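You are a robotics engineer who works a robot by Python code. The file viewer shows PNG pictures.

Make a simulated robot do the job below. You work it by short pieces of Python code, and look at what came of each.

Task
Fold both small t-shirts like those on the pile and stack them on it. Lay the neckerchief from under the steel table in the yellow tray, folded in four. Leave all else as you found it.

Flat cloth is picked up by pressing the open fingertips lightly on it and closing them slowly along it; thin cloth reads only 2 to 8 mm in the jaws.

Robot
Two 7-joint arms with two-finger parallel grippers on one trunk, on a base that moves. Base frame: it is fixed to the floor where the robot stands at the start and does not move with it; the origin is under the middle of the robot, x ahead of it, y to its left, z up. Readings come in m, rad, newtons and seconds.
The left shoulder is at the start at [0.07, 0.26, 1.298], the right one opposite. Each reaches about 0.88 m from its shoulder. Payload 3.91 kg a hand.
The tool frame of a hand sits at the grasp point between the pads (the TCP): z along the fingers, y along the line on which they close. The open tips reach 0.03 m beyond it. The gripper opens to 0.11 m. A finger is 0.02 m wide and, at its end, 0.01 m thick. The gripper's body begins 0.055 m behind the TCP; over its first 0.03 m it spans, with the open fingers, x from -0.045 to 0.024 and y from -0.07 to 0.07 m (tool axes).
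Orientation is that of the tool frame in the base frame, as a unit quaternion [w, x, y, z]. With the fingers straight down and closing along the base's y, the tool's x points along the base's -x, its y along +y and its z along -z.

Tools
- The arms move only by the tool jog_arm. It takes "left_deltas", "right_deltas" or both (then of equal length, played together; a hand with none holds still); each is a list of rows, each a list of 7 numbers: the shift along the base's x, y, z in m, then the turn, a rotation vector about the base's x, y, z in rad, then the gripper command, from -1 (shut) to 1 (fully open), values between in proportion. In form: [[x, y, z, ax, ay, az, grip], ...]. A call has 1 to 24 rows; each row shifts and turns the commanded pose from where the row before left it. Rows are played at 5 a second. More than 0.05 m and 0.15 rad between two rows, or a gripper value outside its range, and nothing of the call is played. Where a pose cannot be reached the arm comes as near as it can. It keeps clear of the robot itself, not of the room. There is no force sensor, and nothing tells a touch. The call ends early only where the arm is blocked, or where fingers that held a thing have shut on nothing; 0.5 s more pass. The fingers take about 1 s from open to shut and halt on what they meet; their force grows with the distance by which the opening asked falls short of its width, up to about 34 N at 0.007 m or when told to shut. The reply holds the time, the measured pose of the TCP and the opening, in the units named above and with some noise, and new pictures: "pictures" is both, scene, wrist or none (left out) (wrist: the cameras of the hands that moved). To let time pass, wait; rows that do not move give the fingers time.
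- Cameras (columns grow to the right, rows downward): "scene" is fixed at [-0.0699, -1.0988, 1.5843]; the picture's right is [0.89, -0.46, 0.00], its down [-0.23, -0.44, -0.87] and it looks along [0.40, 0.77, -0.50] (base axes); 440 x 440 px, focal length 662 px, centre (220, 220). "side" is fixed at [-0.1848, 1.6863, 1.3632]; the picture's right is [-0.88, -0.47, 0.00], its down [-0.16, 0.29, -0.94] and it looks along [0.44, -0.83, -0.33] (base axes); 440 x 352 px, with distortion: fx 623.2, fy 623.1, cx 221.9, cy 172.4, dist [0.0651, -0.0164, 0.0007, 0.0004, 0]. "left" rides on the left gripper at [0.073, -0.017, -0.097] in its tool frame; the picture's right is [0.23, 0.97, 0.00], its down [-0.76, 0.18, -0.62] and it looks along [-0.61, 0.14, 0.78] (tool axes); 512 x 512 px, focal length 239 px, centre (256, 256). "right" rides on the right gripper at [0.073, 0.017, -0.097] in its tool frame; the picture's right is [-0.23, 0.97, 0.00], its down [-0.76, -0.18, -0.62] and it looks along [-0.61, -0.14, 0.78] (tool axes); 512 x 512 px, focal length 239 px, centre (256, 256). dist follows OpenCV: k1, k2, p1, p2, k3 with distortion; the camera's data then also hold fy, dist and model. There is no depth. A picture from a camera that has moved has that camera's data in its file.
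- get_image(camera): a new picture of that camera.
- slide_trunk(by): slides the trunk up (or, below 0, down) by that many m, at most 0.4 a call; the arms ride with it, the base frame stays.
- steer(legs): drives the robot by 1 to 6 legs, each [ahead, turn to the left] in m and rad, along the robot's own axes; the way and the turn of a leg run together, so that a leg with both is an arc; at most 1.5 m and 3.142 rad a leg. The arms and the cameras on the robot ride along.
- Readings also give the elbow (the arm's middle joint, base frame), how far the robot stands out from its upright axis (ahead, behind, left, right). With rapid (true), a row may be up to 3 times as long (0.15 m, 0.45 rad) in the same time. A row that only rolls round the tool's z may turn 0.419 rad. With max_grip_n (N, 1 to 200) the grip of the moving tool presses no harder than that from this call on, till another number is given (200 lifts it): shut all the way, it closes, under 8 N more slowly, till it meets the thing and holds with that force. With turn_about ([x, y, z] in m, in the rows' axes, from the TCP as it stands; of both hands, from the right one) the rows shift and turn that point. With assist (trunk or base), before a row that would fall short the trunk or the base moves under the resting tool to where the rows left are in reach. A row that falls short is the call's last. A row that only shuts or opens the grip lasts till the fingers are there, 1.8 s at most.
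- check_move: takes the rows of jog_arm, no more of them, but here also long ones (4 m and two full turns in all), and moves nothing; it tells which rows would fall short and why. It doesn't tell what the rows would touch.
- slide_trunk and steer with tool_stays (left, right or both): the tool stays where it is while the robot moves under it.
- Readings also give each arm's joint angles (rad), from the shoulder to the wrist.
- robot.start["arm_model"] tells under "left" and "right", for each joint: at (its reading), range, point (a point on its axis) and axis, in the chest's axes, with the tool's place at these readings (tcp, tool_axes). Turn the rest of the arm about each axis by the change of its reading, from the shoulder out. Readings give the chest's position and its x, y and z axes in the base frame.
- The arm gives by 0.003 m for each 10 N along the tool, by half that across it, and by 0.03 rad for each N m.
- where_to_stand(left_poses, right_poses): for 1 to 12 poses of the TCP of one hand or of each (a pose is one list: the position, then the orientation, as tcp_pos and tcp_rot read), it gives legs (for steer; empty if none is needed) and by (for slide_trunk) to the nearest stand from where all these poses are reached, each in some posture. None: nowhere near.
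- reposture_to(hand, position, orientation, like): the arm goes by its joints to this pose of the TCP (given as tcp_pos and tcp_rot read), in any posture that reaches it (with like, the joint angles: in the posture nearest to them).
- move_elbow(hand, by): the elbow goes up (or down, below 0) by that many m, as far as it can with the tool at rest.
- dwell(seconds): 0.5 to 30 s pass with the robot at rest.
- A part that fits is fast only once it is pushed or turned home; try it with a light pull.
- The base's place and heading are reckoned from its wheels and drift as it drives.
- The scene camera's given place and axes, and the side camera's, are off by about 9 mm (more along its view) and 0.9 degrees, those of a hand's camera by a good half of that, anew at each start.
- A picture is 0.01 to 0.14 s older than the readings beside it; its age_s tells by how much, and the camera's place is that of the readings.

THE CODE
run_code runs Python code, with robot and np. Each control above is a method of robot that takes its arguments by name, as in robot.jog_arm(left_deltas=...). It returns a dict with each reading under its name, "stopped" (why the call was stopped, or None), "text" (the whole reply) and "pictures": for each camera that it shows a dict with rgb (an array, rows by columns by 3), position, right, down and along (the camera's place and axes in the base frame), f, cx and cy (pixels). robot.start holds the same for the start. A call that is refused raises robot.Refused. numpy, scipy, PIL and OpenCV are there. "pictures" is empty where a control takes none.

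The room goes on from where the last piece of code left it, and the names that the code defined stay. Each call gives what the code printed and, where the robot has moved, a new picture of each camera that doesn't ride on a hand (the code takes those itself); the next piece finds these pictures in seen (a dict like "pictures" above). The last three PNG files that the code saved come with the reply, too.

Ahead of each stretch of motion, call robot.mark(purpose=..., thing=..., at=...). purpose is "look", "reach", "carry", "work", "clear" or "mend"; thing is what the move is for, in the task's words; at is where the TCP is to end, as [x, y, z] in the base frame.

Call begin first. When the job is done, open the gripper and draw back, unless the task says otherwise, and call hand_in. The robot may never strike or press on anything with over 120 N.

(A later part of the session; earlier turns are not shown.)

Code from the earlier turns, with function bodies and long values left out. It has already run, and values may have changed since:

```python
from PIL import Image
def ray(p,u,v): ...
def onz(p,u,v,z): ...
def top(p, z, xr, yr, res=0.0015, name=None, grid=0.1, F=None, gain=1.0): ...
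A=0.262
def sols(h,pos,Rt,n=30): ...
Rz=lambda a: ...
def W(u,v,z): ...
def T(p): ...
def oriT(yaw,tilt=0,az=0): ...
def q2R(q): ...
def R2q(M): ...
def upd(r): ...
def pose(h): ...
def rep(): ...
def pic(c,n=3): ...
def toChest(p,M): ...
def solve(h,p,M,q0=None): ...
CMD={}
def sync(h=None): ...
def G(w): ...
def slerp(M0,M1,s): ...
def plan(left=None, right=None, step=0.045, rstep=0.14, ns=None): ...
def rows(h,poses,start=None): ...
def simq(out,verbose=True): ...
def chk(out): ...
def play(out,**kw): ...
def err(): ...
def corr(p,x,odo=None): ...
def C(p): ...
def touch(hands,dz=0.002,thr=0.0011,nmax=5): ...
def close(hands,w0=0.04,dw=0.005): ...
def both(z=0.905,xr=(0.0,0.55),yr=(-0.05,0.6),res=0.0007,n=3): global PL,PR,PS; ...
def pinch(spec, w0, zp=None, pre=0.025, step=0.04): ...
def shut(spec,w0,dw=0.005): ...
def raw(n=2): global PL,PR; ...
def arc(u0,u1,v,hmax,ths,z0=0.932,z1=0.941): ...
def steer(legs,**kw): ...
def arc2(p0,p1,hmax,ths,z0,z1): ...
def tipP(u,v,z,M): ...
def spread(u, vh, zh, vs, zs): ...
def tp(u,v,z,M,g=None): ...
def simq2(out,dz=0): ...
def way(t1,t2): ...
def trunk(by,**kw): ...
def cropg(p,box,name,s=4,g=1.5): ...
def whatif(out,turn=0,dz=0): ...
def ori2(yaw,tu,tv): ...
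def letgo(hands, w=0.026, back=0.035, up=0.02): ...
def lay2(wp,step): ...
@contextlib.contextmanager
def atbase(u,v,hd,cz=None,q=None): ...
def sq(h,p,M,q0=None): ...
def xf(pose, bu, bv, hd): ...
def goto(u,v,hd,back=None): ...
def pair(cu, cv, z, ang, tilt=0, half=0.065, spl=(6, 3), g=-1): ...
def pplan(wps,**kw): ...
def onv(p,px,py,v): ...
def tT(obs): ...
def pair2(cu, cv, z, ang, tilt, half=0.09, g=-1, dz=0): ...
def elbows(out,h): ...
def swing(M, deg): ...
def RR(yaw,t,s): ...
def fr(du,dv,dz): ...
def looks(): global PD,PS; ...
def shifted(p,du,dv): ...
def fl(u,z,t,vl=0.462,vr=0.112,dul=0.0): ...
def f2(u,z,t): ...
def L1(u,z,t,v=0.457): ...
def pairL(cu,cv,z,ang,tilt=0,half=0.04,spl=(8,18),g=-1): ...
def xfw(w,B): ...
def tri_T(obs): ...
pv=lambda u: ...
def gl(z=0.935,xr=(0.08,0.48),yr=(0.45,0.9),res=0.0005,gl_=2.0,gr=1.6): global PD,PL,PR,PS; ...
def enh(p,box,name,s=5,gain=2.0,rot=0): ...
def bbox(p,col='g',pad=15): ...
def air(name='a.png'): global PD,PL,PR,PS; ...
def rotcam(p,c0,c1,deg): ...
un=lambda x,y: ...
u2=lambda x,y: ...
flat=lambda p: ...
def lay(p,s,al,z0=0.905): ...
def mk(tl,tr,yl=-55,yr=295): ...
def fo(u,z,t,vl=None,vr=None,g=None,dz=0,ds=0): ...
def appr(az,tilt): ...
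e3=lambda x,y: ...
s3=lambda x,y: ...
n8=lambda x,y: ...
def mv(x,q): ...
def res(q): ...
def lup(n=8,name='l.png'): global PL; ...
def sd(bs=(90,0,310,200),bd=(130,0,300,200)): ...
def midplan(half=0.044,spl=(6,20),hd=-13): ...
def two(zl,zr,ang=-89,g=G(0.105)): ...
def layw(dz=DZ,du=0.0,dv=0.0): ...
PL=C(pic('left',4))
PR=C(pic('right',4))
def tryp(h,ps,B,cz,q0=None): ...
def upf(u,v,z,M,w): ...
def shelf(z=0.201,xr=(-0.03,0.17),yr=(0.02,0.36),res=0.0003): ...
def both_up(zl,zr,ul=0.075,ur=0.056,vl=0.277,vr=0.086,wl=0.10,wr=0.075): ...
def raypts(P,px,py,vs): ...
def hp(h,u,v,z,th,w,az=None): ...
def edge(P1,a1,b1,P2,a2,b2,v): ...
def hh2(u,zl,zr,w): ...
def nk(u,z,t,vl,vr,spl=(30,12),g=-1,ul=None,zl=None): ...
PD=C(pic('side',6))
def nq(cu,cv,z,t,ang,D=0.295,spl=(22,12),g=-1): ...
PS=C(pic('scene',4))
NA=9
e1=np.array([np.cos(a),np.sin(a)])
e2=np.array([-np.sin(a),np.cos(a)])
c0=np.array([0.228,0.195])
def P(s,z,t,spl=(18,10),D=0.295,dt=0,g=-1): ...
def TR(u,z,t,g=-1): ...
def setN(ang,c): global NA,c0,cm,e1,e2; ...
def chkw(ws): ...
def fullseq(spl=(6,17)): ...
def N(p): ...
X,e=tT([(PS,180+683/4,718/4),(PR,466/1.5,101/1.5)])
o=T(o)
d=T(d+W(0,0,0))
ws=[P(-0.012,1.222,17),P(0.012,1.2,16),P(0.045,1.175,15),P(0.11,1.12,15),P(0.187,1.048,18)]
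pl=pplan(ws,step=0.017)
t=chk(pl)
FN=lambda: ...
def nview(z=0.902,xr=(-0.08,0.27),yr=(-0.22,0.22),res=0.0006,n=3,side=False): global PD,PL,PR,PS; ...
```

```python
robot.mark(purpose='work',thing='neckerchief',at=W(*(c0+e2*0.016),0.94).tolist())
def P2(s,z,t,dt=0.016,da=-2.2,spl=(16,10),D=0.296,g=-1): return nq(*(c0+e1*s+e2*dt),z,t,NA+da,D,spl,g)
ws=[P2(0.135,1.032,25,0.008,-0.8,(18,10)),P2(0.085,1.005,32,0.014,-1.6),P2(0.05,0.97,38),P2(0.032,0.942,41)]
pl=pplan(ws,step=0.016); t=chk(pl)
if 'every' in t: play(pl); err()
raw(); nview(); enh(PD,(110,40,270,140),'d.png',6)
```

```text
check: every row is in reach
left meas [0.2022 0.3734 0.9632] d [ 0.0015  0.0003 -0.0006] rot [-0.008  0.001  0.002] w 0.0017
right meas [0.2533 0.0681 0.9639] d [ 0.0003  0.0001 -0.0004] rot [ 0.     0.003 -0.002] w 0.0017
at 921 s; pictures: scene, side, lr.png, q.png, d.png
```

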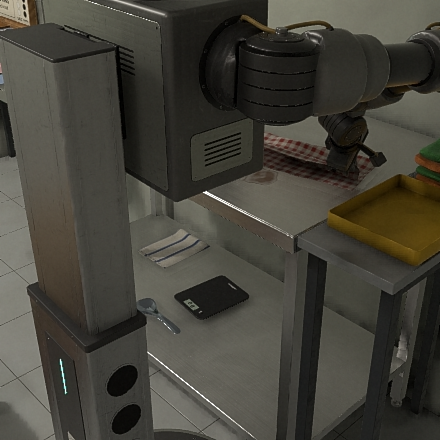

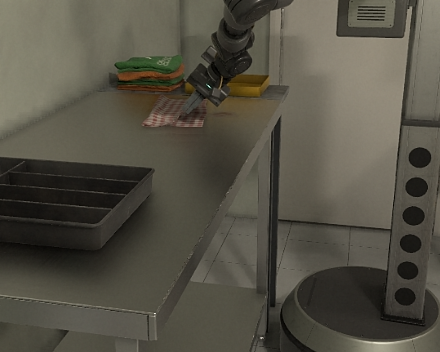

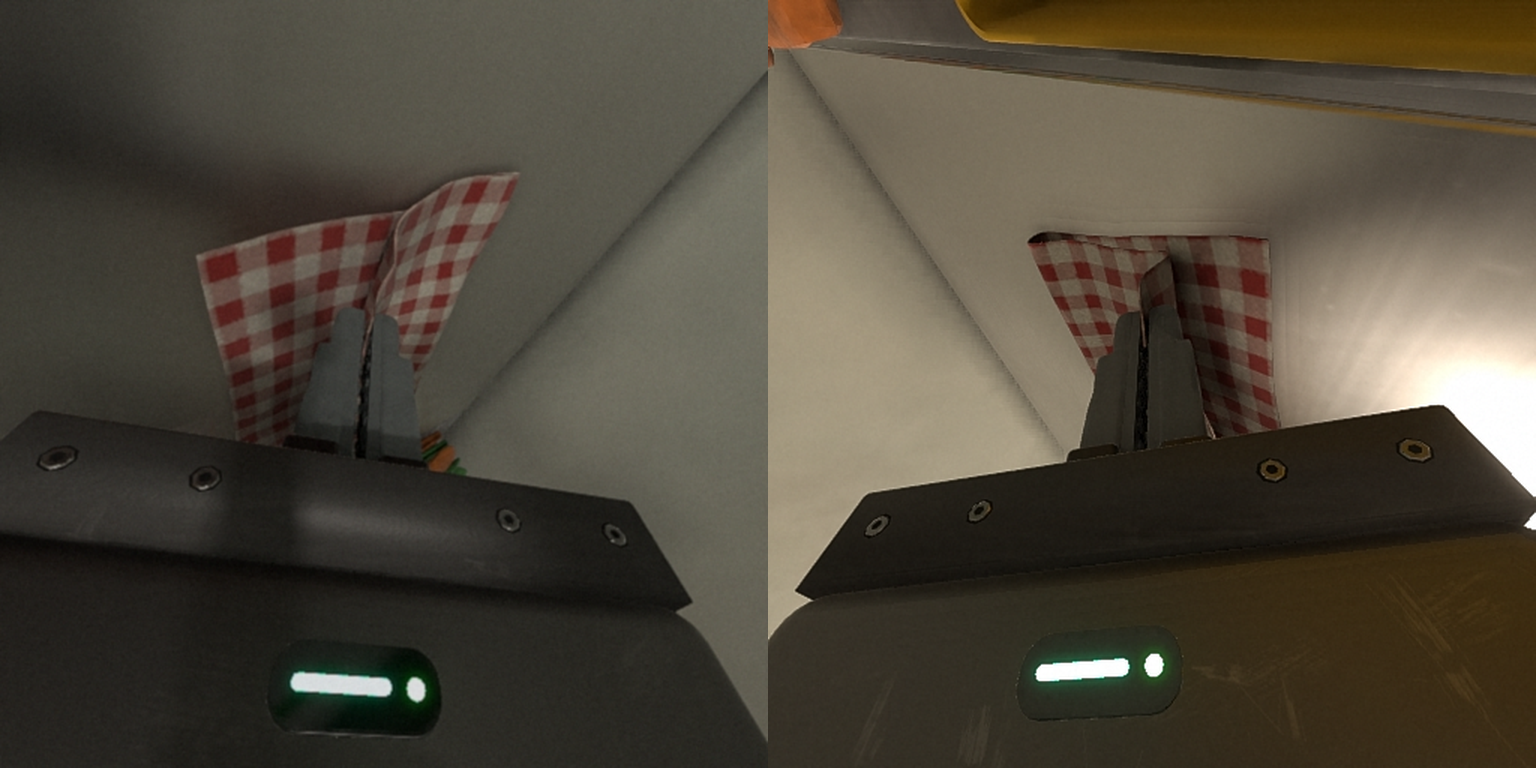

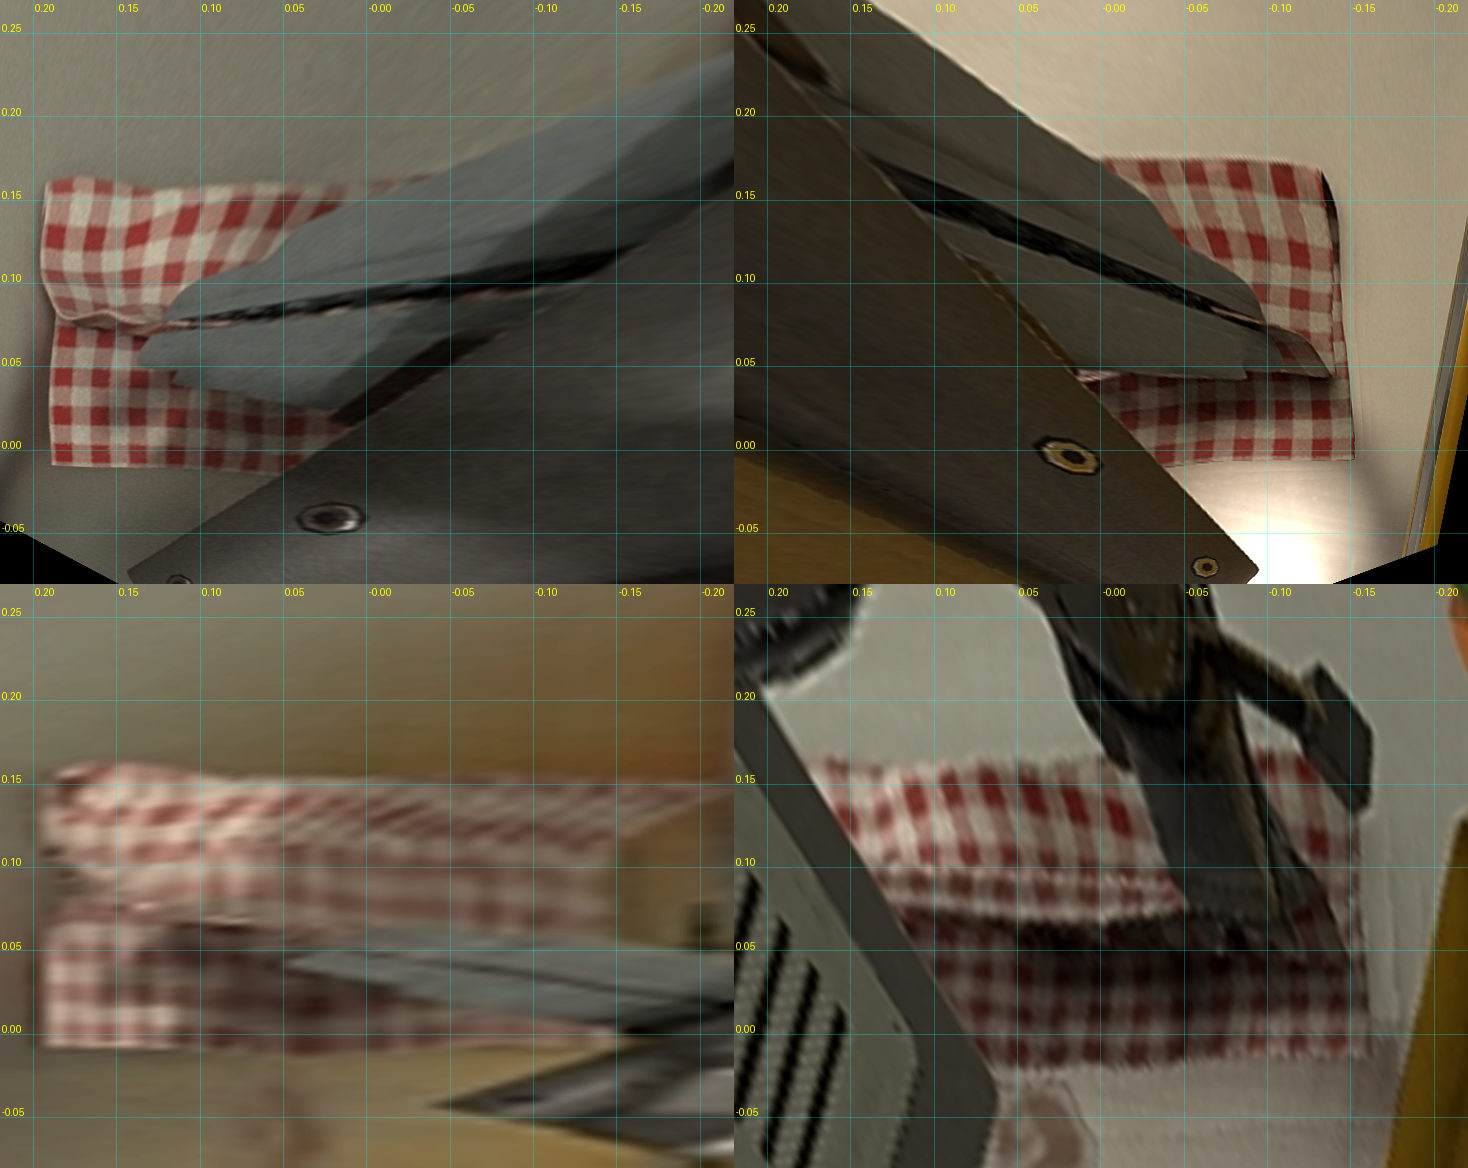

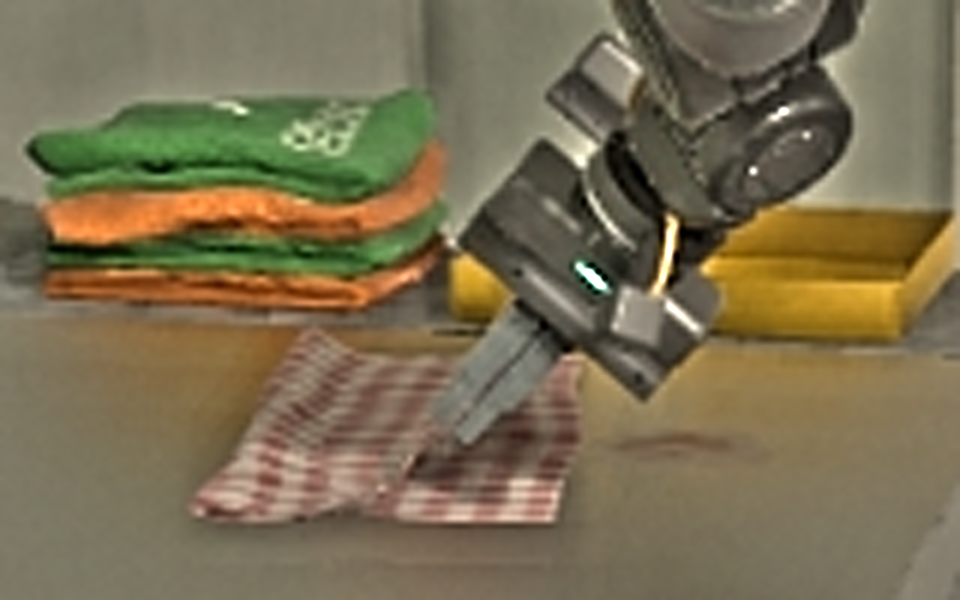

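```python
robot.mark(purpose='work',thing='neckerchief',at=W(*(c0+e2*0.018),0.937).tolist())
pl=pplan([P2(0.018,0.924,42,0.018,-0.5,D=0.298),P2(0.011,0.9145,42,0.018,0,D=0.298)],step=0.008); t=chk(pl)
if 'every' in t: play(pl); err()
raw()
```

```text
check: every row is in reach
left meas [0.1752 0.37   0.9348] d [ 0.0018  0.0003 -0.0011] rot [-0.003  0.004 -0.004] w 0.0017
right meas [0.2382 0.0653 0.936 ] d [ 0.0005  0.0004 -0.0005] rot [-0.003 -0.001  0.002] w 0.0017
at 922 s; pictures: scene, side, lr.png
```

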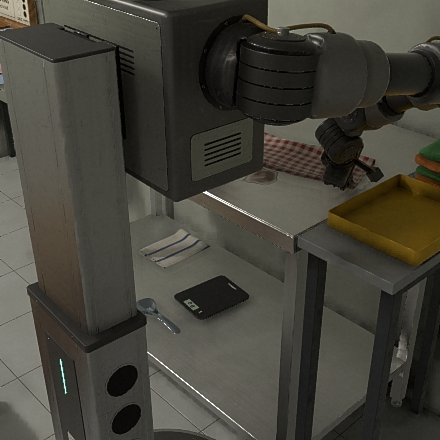

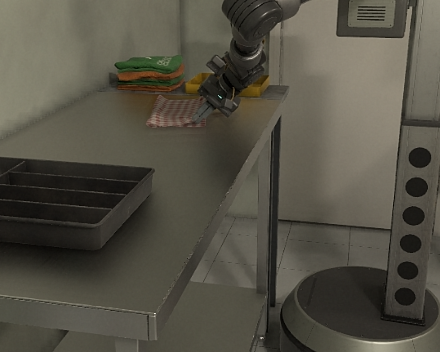

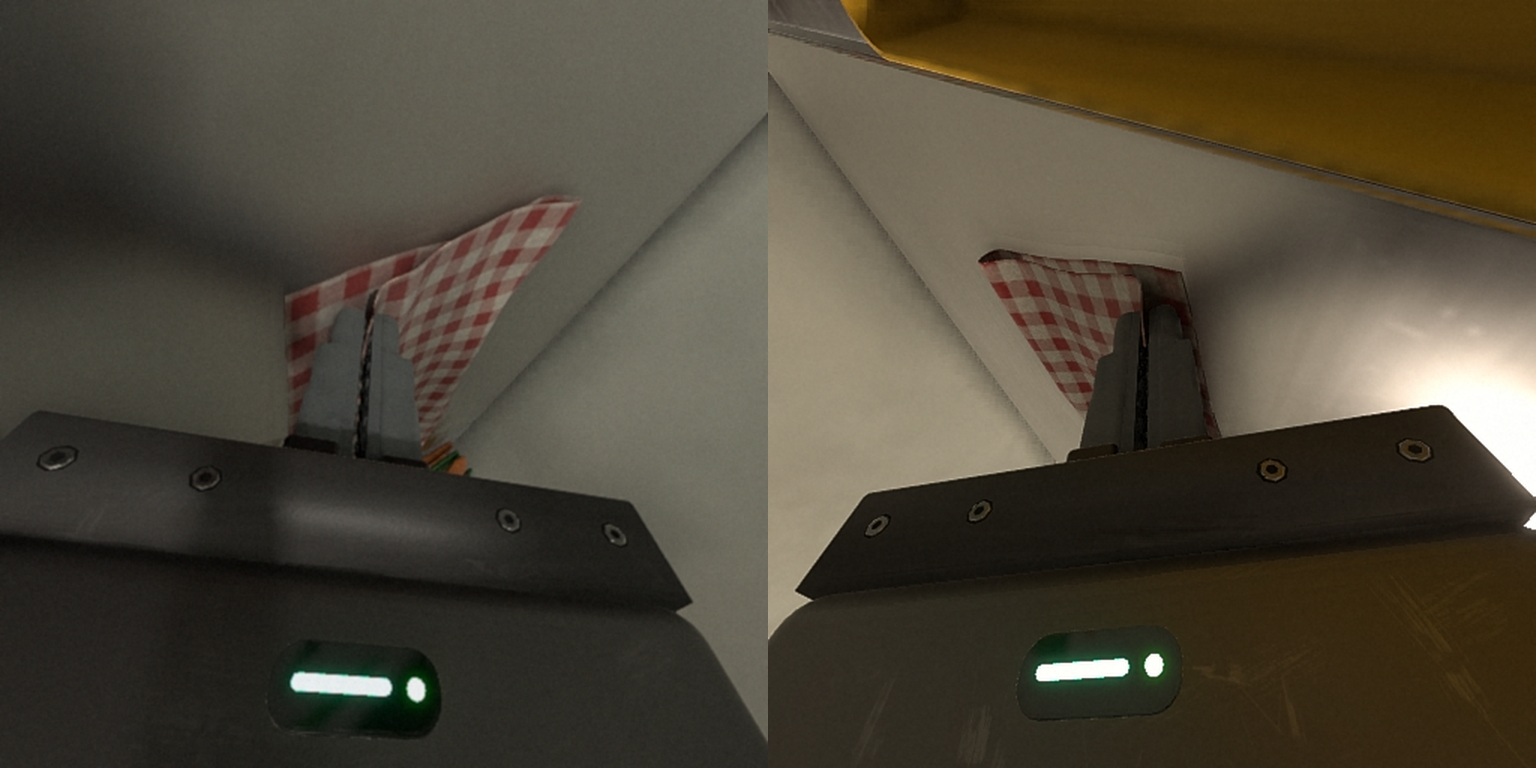

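```python
for nm,P_,px,py,z in[('L corner',PL,285,296,0.899),('R corner',PR,413,271,0.899),('L fold',PL,581,201,0.905),('R fold',PR,211,262,0.905)]:
    print(nm,N(T(onz(P_,px/1.5,py/1.5,z))))
for h in CMD:
    p,M=pose(h); print(h,N(T(p+M[:,2]*0.03)))
enh(PL,(170,110,410,310),'l.png',5); enh(PR,(110,130,330,310),'r.png',5)
```

```text
L corner [-0.0178  0.1883  0.899 ]
R corner [ 0.0019 -0.1503  0.899 ]
L fold [0.1574 0.1961 0.905 ]
R fold [ 0.1772 -0.1222  0.905 ]
left [0.0127 0.1669 0.9133]
right [ 0.0116 -0.1308  0.914 ]
at 922 s; pictures: l.png, r.png
```

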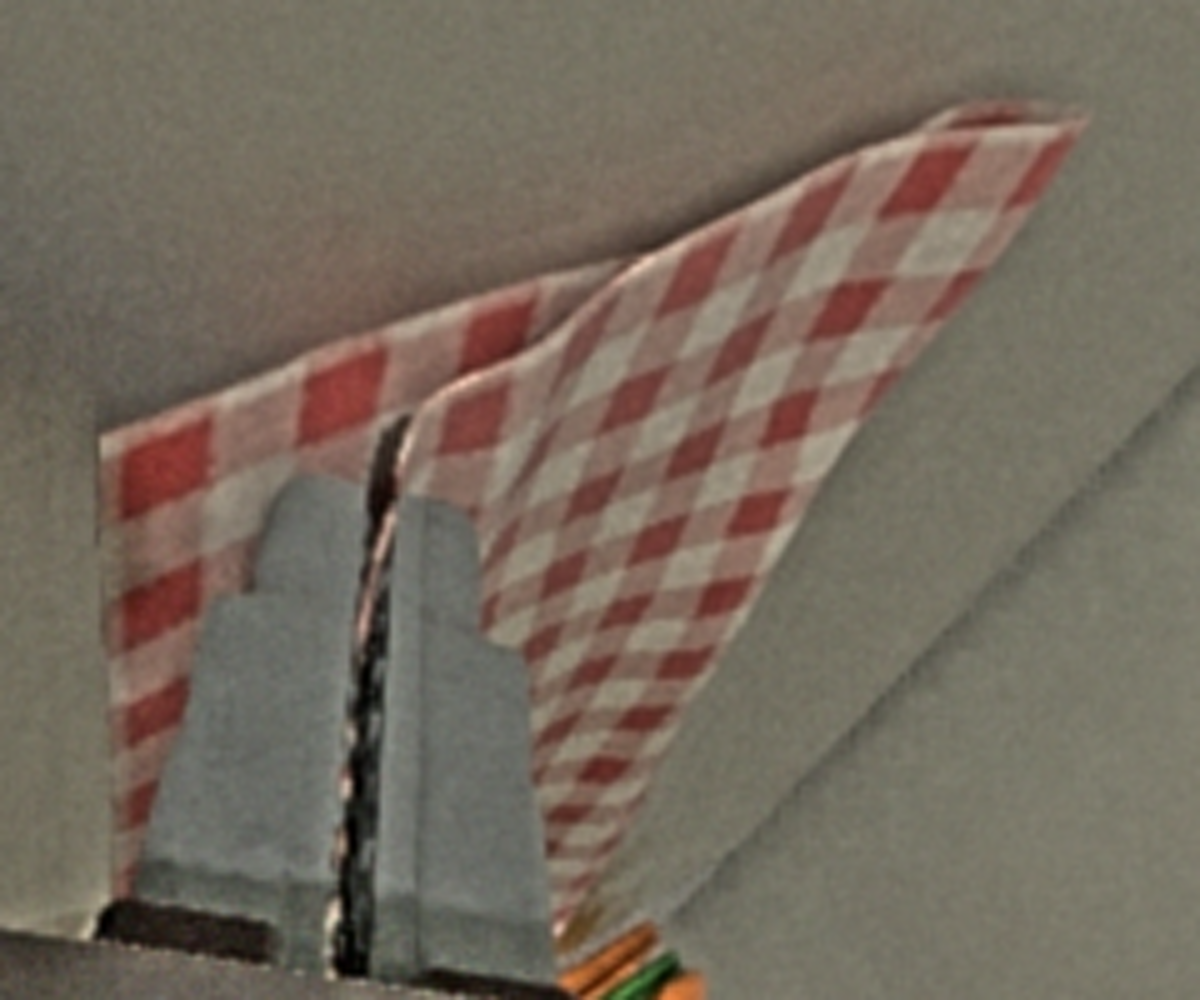

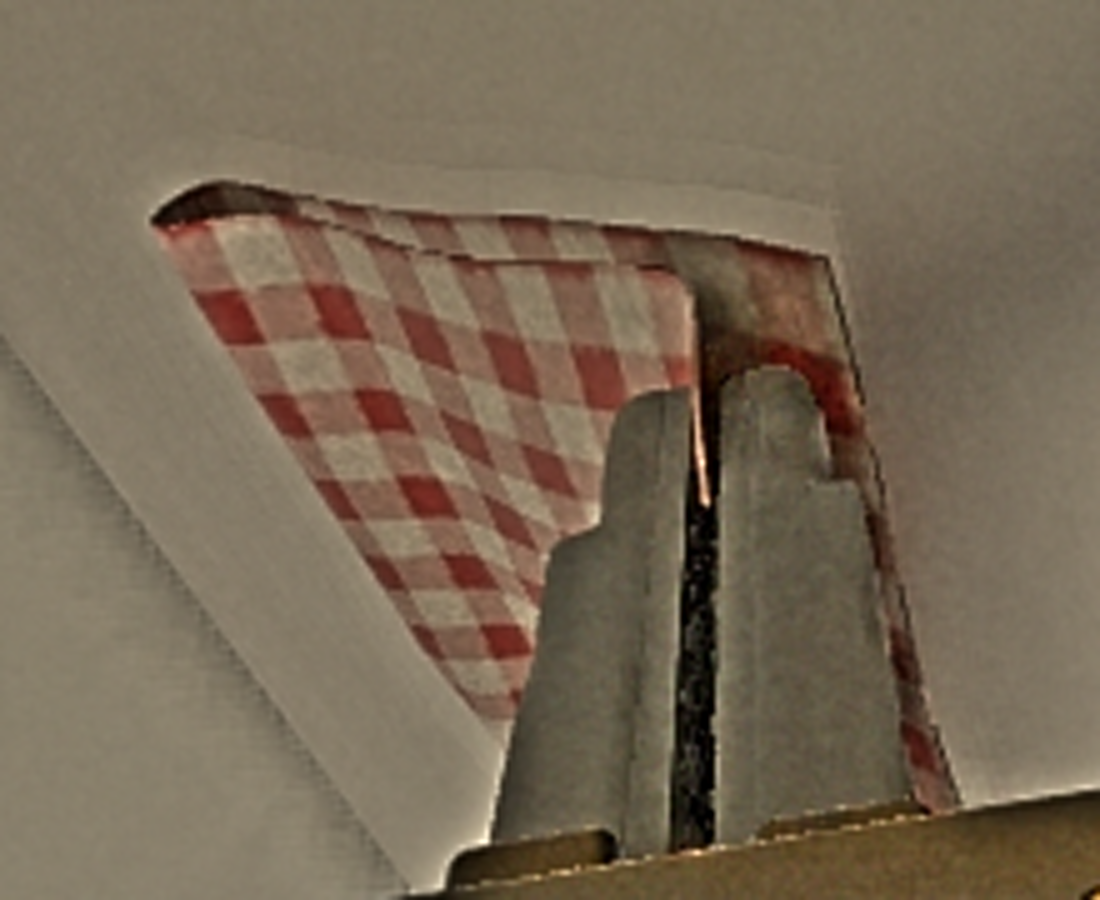

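```python
robot.mark(purpose='work',thing='neckerchief',at=W(*(c0+e2*0.018),0.937).tolist())
pl=pplan([P2(0.008,0.916,42,0.018,1.9,D=0.298)],step=0.004); t=chk(pl)
if 'every' in t: play(pl)
robot.mark(purpose='clear',thing='neckerchief',at=W(*(c0+e2*0.018-e1*0.02),1.06).tolist())
kw={}
up=P2(0.02,1.04,20,0.018,-12,spl=(10,10),D=0.25,g=G(0.04))
for h in('left','right'):
    p,M,g=CMD[h]; y=M[:,1]*np.sign(M[2,1]); p1=p+y*(0.022-0.0017)/2*0.9
    kw[h]=[(p1,None,G(0.022)),(None,None,None),(p1-M[:,2]*0.035-W(*e1,0)*0+(W(0,0,0)-W(*e1,0))*0.008,None,None),up[h]]
pl=plan(**kw,ns=[3,1,4,0],step=0.03); t=chk(pl)
if 'every' in t: play(pl); err()
raw(); nview(); enh(PD,(110,40,270,140),'d.png',6)
```

```text
check: every row is in reach
check: every row is in reach
left meas [0.225  0.3521 1.0671] d [ 0.0013  0.0002 -0.0007] rot [-0.004  0.004 -0.002] w 0.0398
right meas [0.2245 0.0918 1.0673] d [ 0.0008  0.0002 -0.0005] rot [ 0.    -0.002 -0.002] w 0.04
at 927 s; pictures: scene, side, lr.png, q.png, d.png
```

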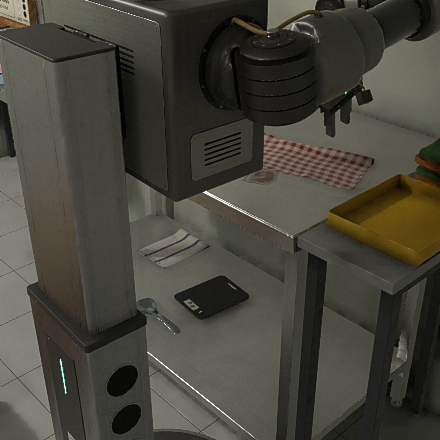

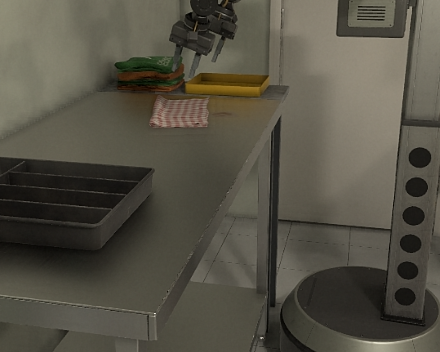

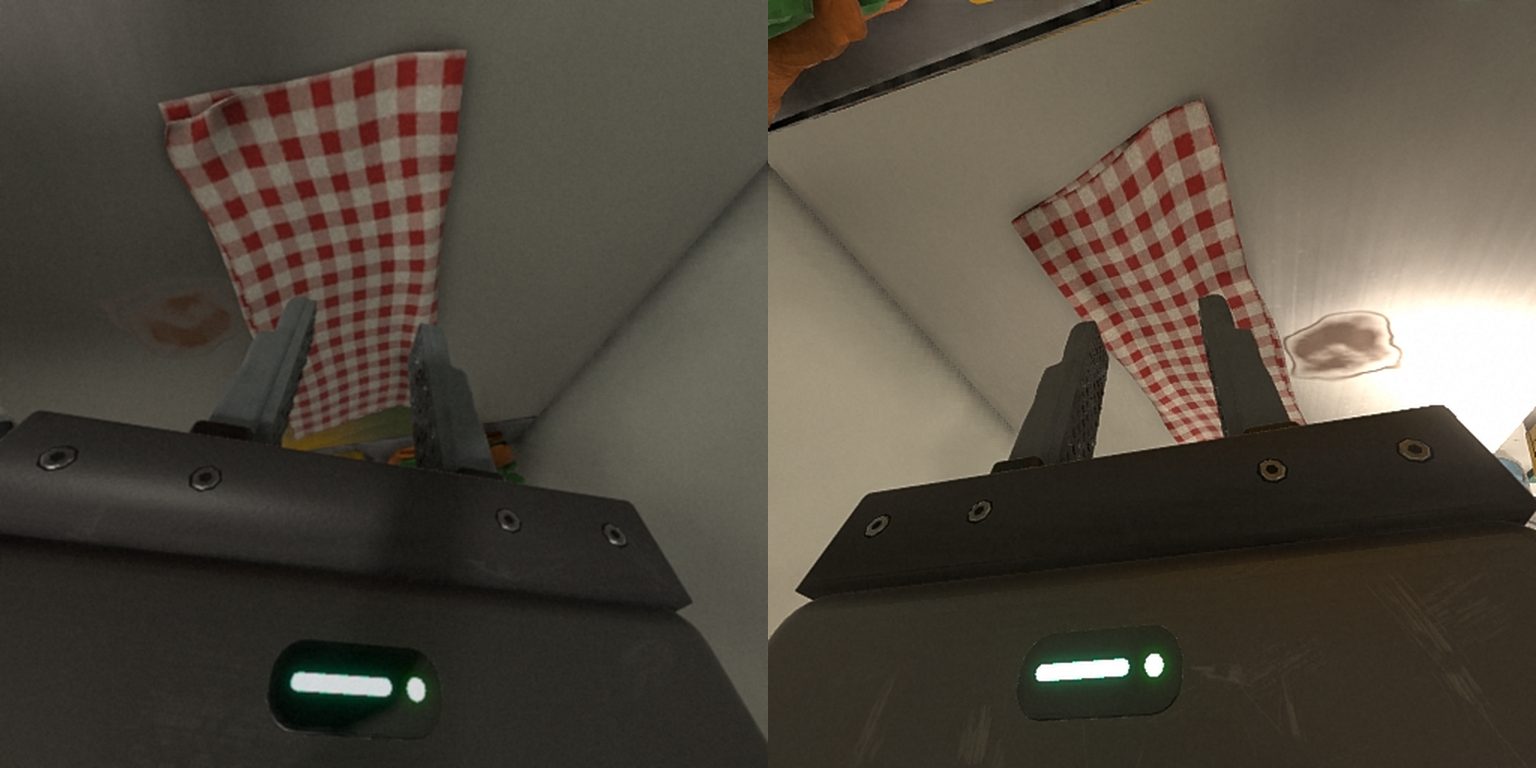

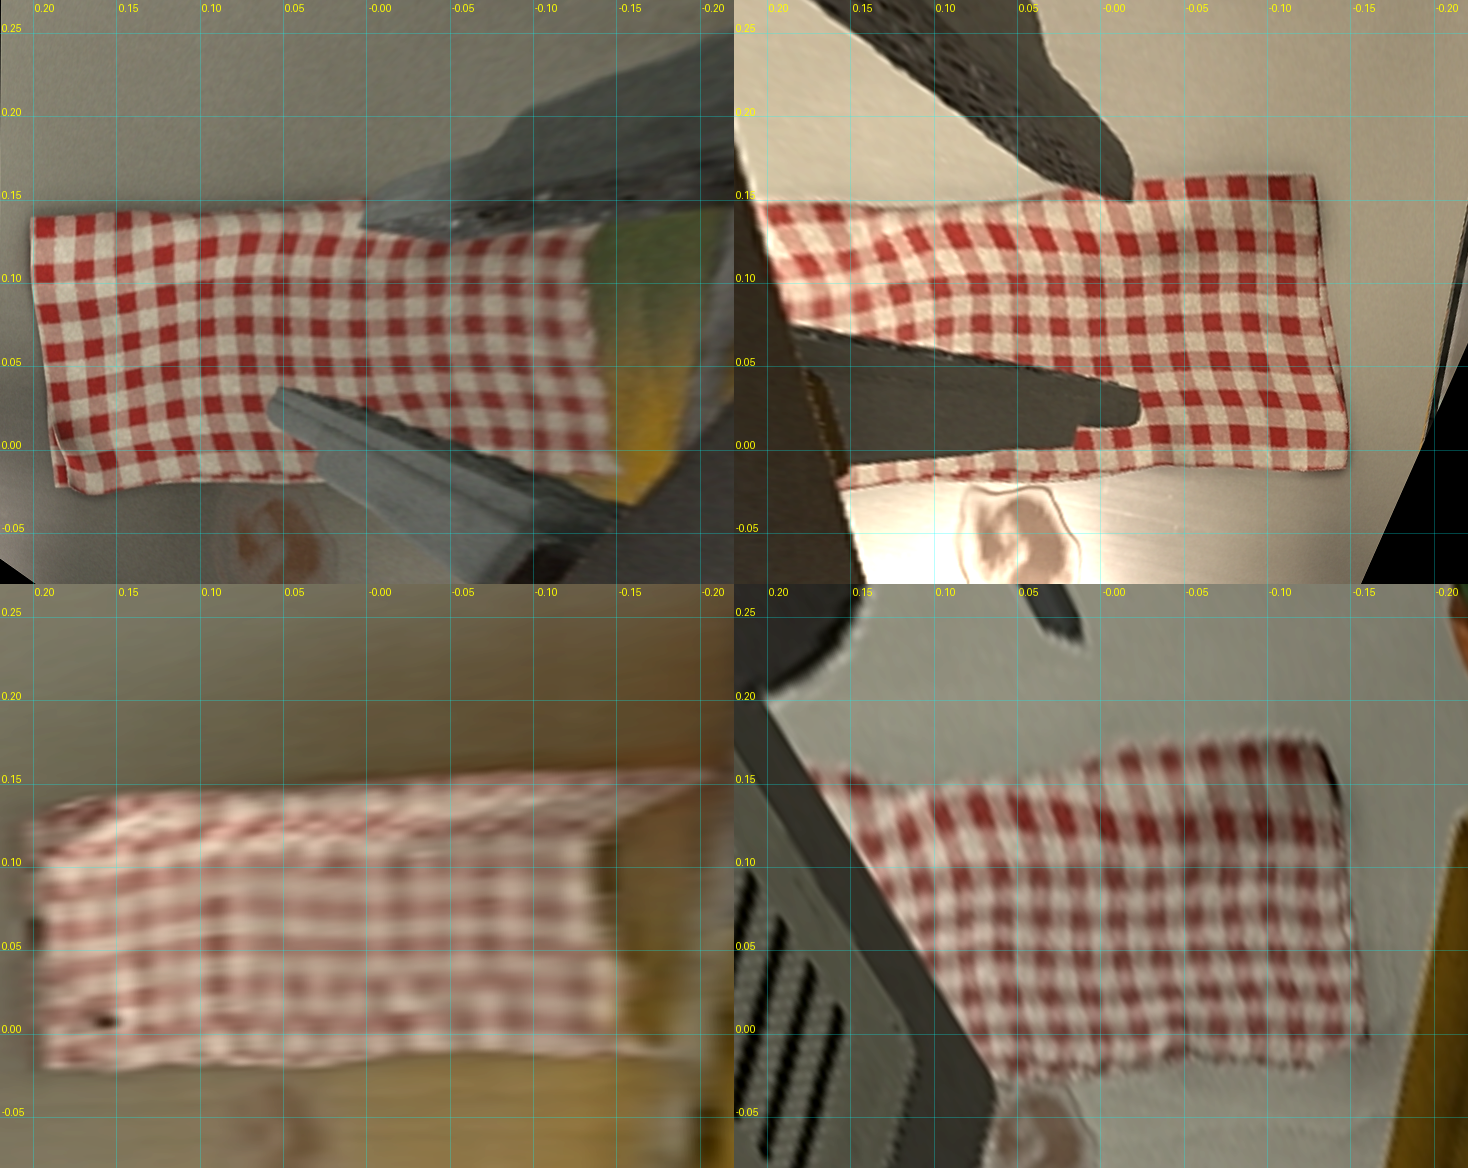

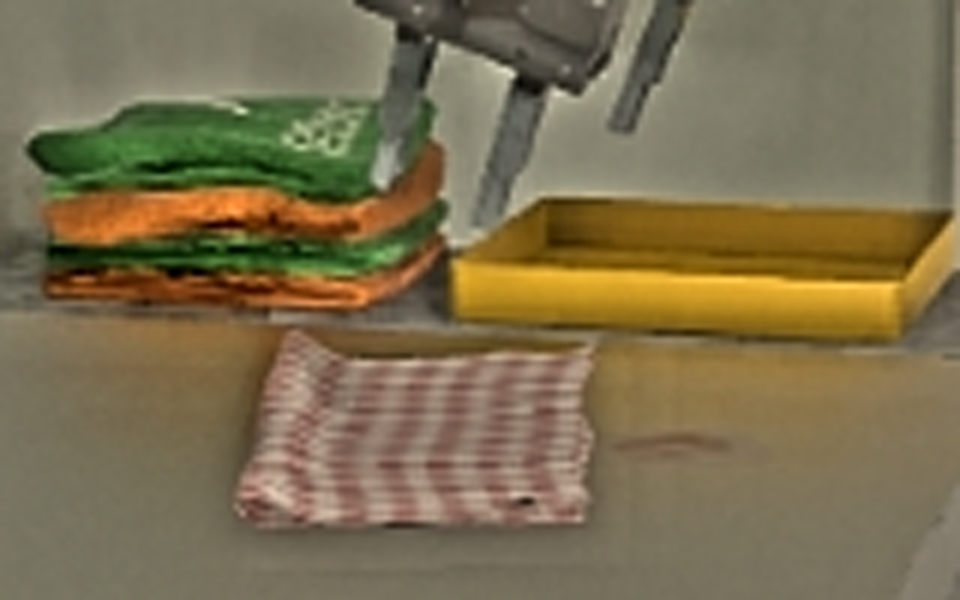

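```python
cmid=c0+e1*0.066+e2*0.027; MA=NA+3.5-90; print(cmid,MA)
W0=0.07
def MP(zl,zr=None,g=G(W0),spl=(6,14),dv=(0,0),ang=None):
    zr=zl if zr is None else zr; ang=MA if ang is None else ang; c=cmid+np.array(dv)
    return {'left':pair(*c,zl,ang,0,0.052,spl,g)['left'],'right':pair(*c,zr,ang,0,0.052,spl,g)['right']}
ws=[pair(*(cmid-e1*0.015),1.03,-35,8,0.09,(8,12),G(0.06)),MP(0.965)]
rest=[MP(0.9012,0.9026),MP(1.03),pair(0.27,0.1,1.11,-40,10,0.052,(9,12)),TR(0.31,1.07,25),TR(0.18,0.92,25)]
t=chkw(ws+rest)
robot.mark(purpose='reach',thing='neckerchief',at=W(*cmid,0.932).tolist())
pl=pplan(ws); t=chk(pl)
if 'every' in t: play(pl); err(); rep()
raw(); nview()
```

```text
[0.27694413 0.24013216] -74.5
every row is in reach
check: every row is in reach
left meas [0.3318 0.2552 0.9934] d [ 0.0017  0.0003 -0.0014] rot [0.    0.005 0.001] w 0.0697
right meas [0.2204 0.2252 0.9934] d [ 0.0005  0.0009 -0.0007] rot [-0.002 -0.002  0.002] w 0.07
t 929.2 base T [-0.308  0.091] hd -0.037 chest z 1.3231
left [0.3318 0.2552 0.9934] w 0.0697 q [ 1.67  0.13 -2.23  0.97 -1.11  0.53 -0.36] elb [0.15 0.36 1.34]
right [0.2204 0.2252 0.9934] w 0.07 q [ 1.53 -0.39 -1.82  1.03 -1.25 -0.13  2.69] elb [ 0.09 -0.01  1.3 ]
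at 929 s; pictures: scene, side, lr.png, q.png
```

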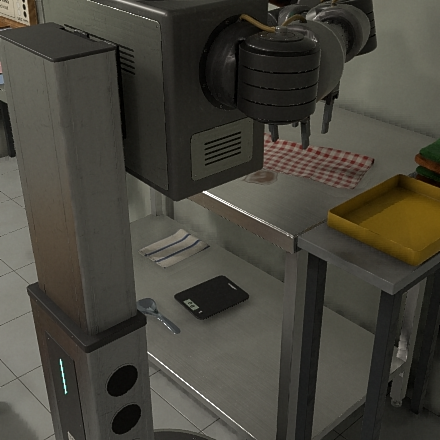

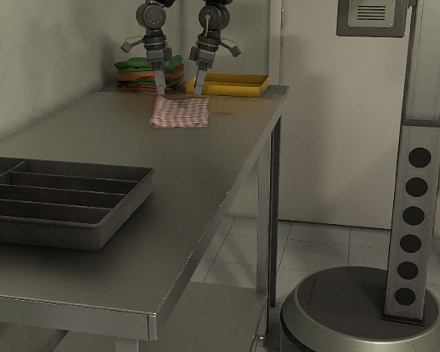

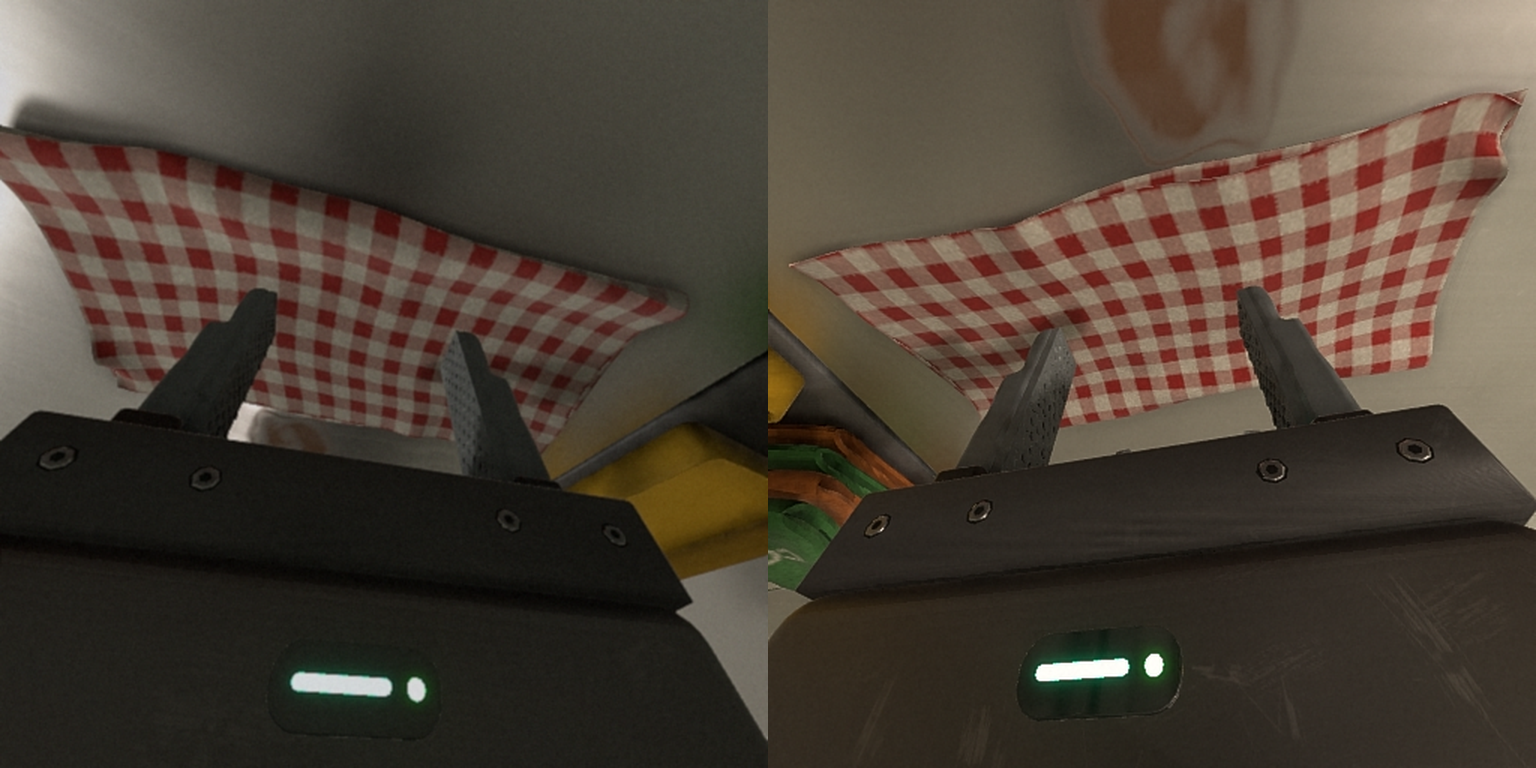

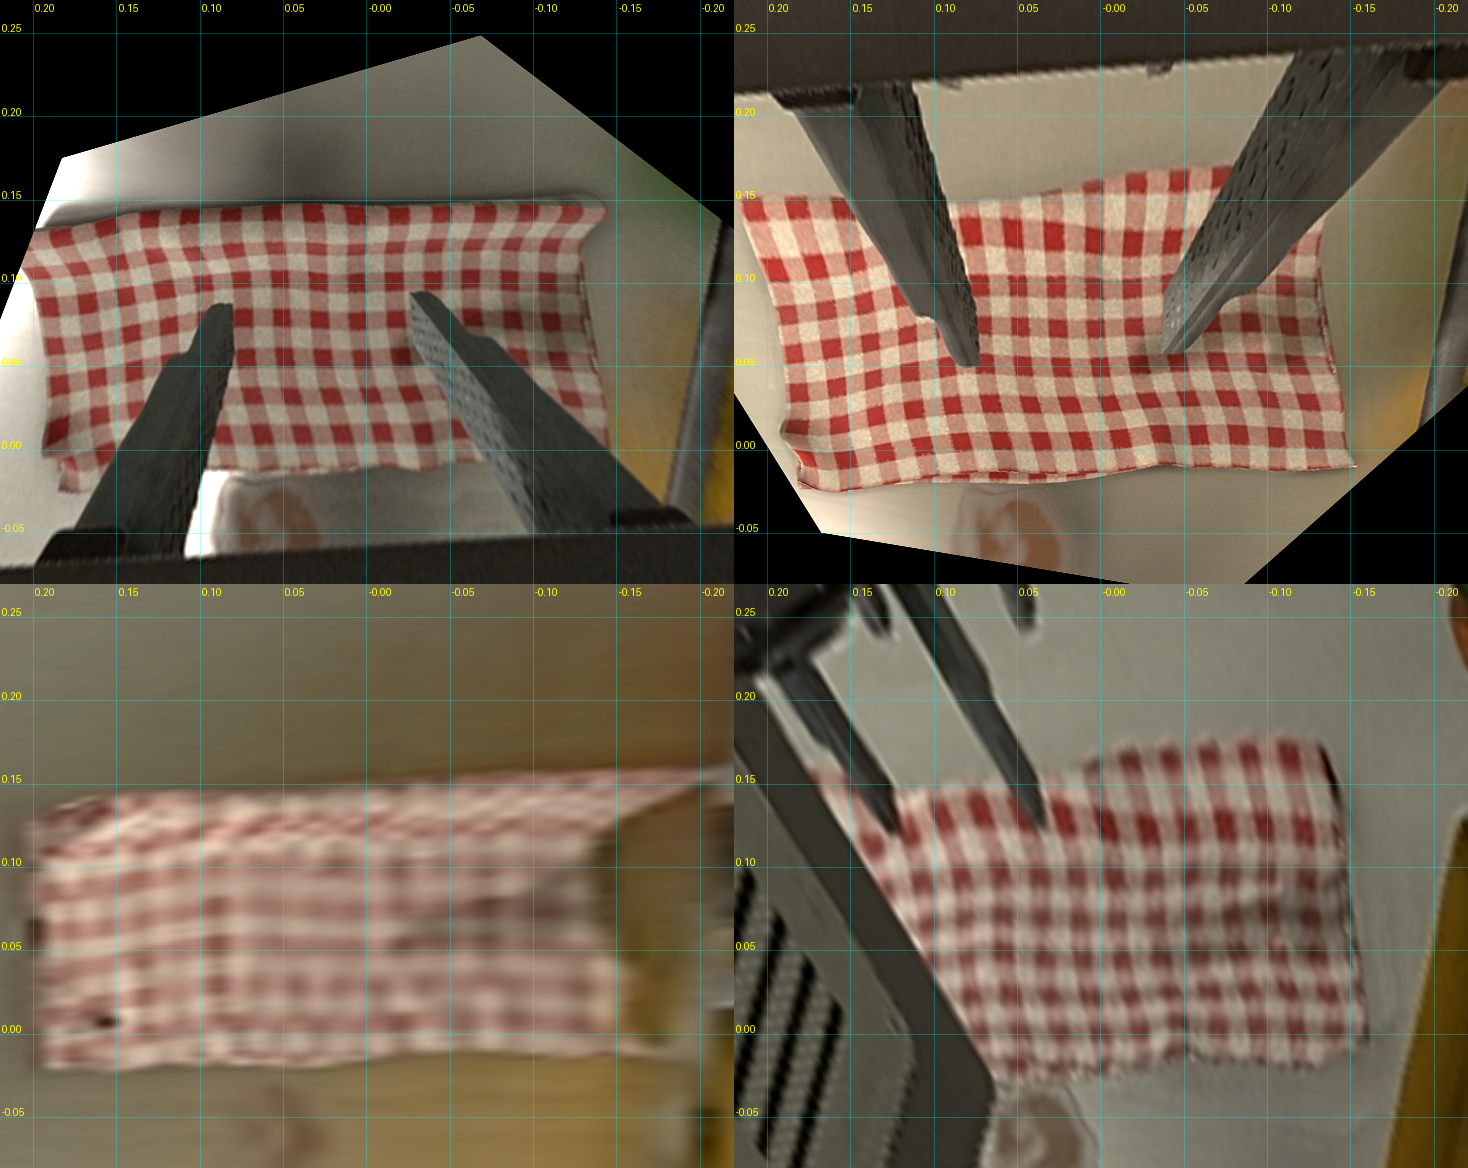

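```python
cmid=c0+e1*0.066+e2*0.0255; MA=NA+4.3-90
pl=pplan([MP(0.922,0.923),MP(0.906,0.907),MP(0.9014,0.9024),MP(0.9014,0.9024)],step=[0.025,0.01,0.004,1])
t=chk(pl)
if 'every' in t: play(pl); err()
raw()
```

```text
check: every row is in reach
left meas [0.3315 0.2542 0.9321] d [0.0013 0.0001 0.0009] rot [ 0.002  0.002 -0.003] w 0.0697
right meas [0.2211 0.2228 0.9332] d [0.0007 0.0008 0.0017] rot [-0.    -0.003 -0.004] w 0.07
at 931 s; pictures: scene, side, lr.png
```

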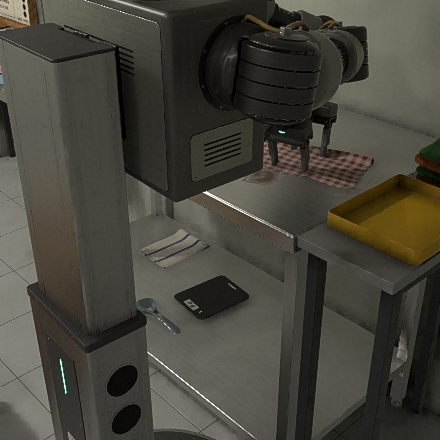

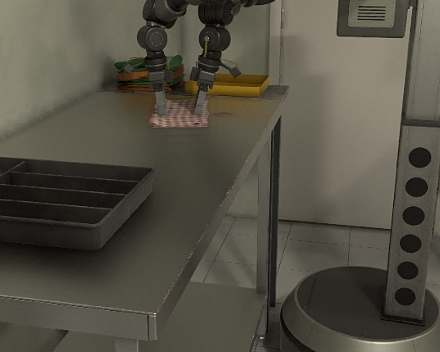

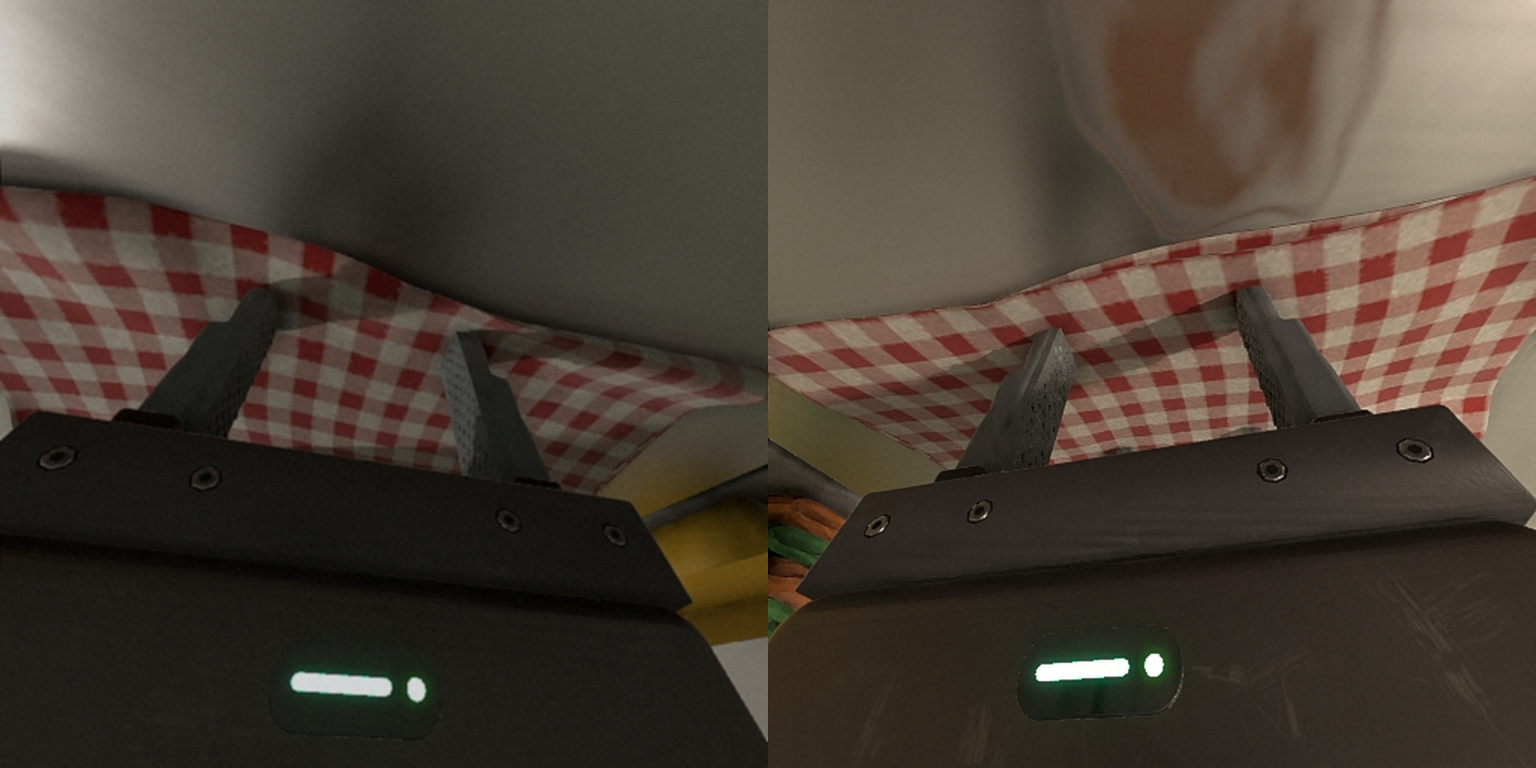

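```python
robot.mark(purpose='work',thing='neckerchief',at=W(*cmid,0.932).tolist())
spec={h:((0,0),None,(0,0)) for h in('left','right')}
shut(spec,W0,0.005)
raw(); nview()
```

```text
left meas [0.3304 0.2531 0.9324] d [ 0.0003 -0.001   0.0012] rot [ 0.    -0.001  0.001] w 0.0031
right meas [0.2217 0.2233 0.9333] d [0.0013 0.0013 0.0018] rot [ 0.004 -0.007  0.003] w 0.0031
at 941 s; pictures: scene, side, lr.png, q.png
```

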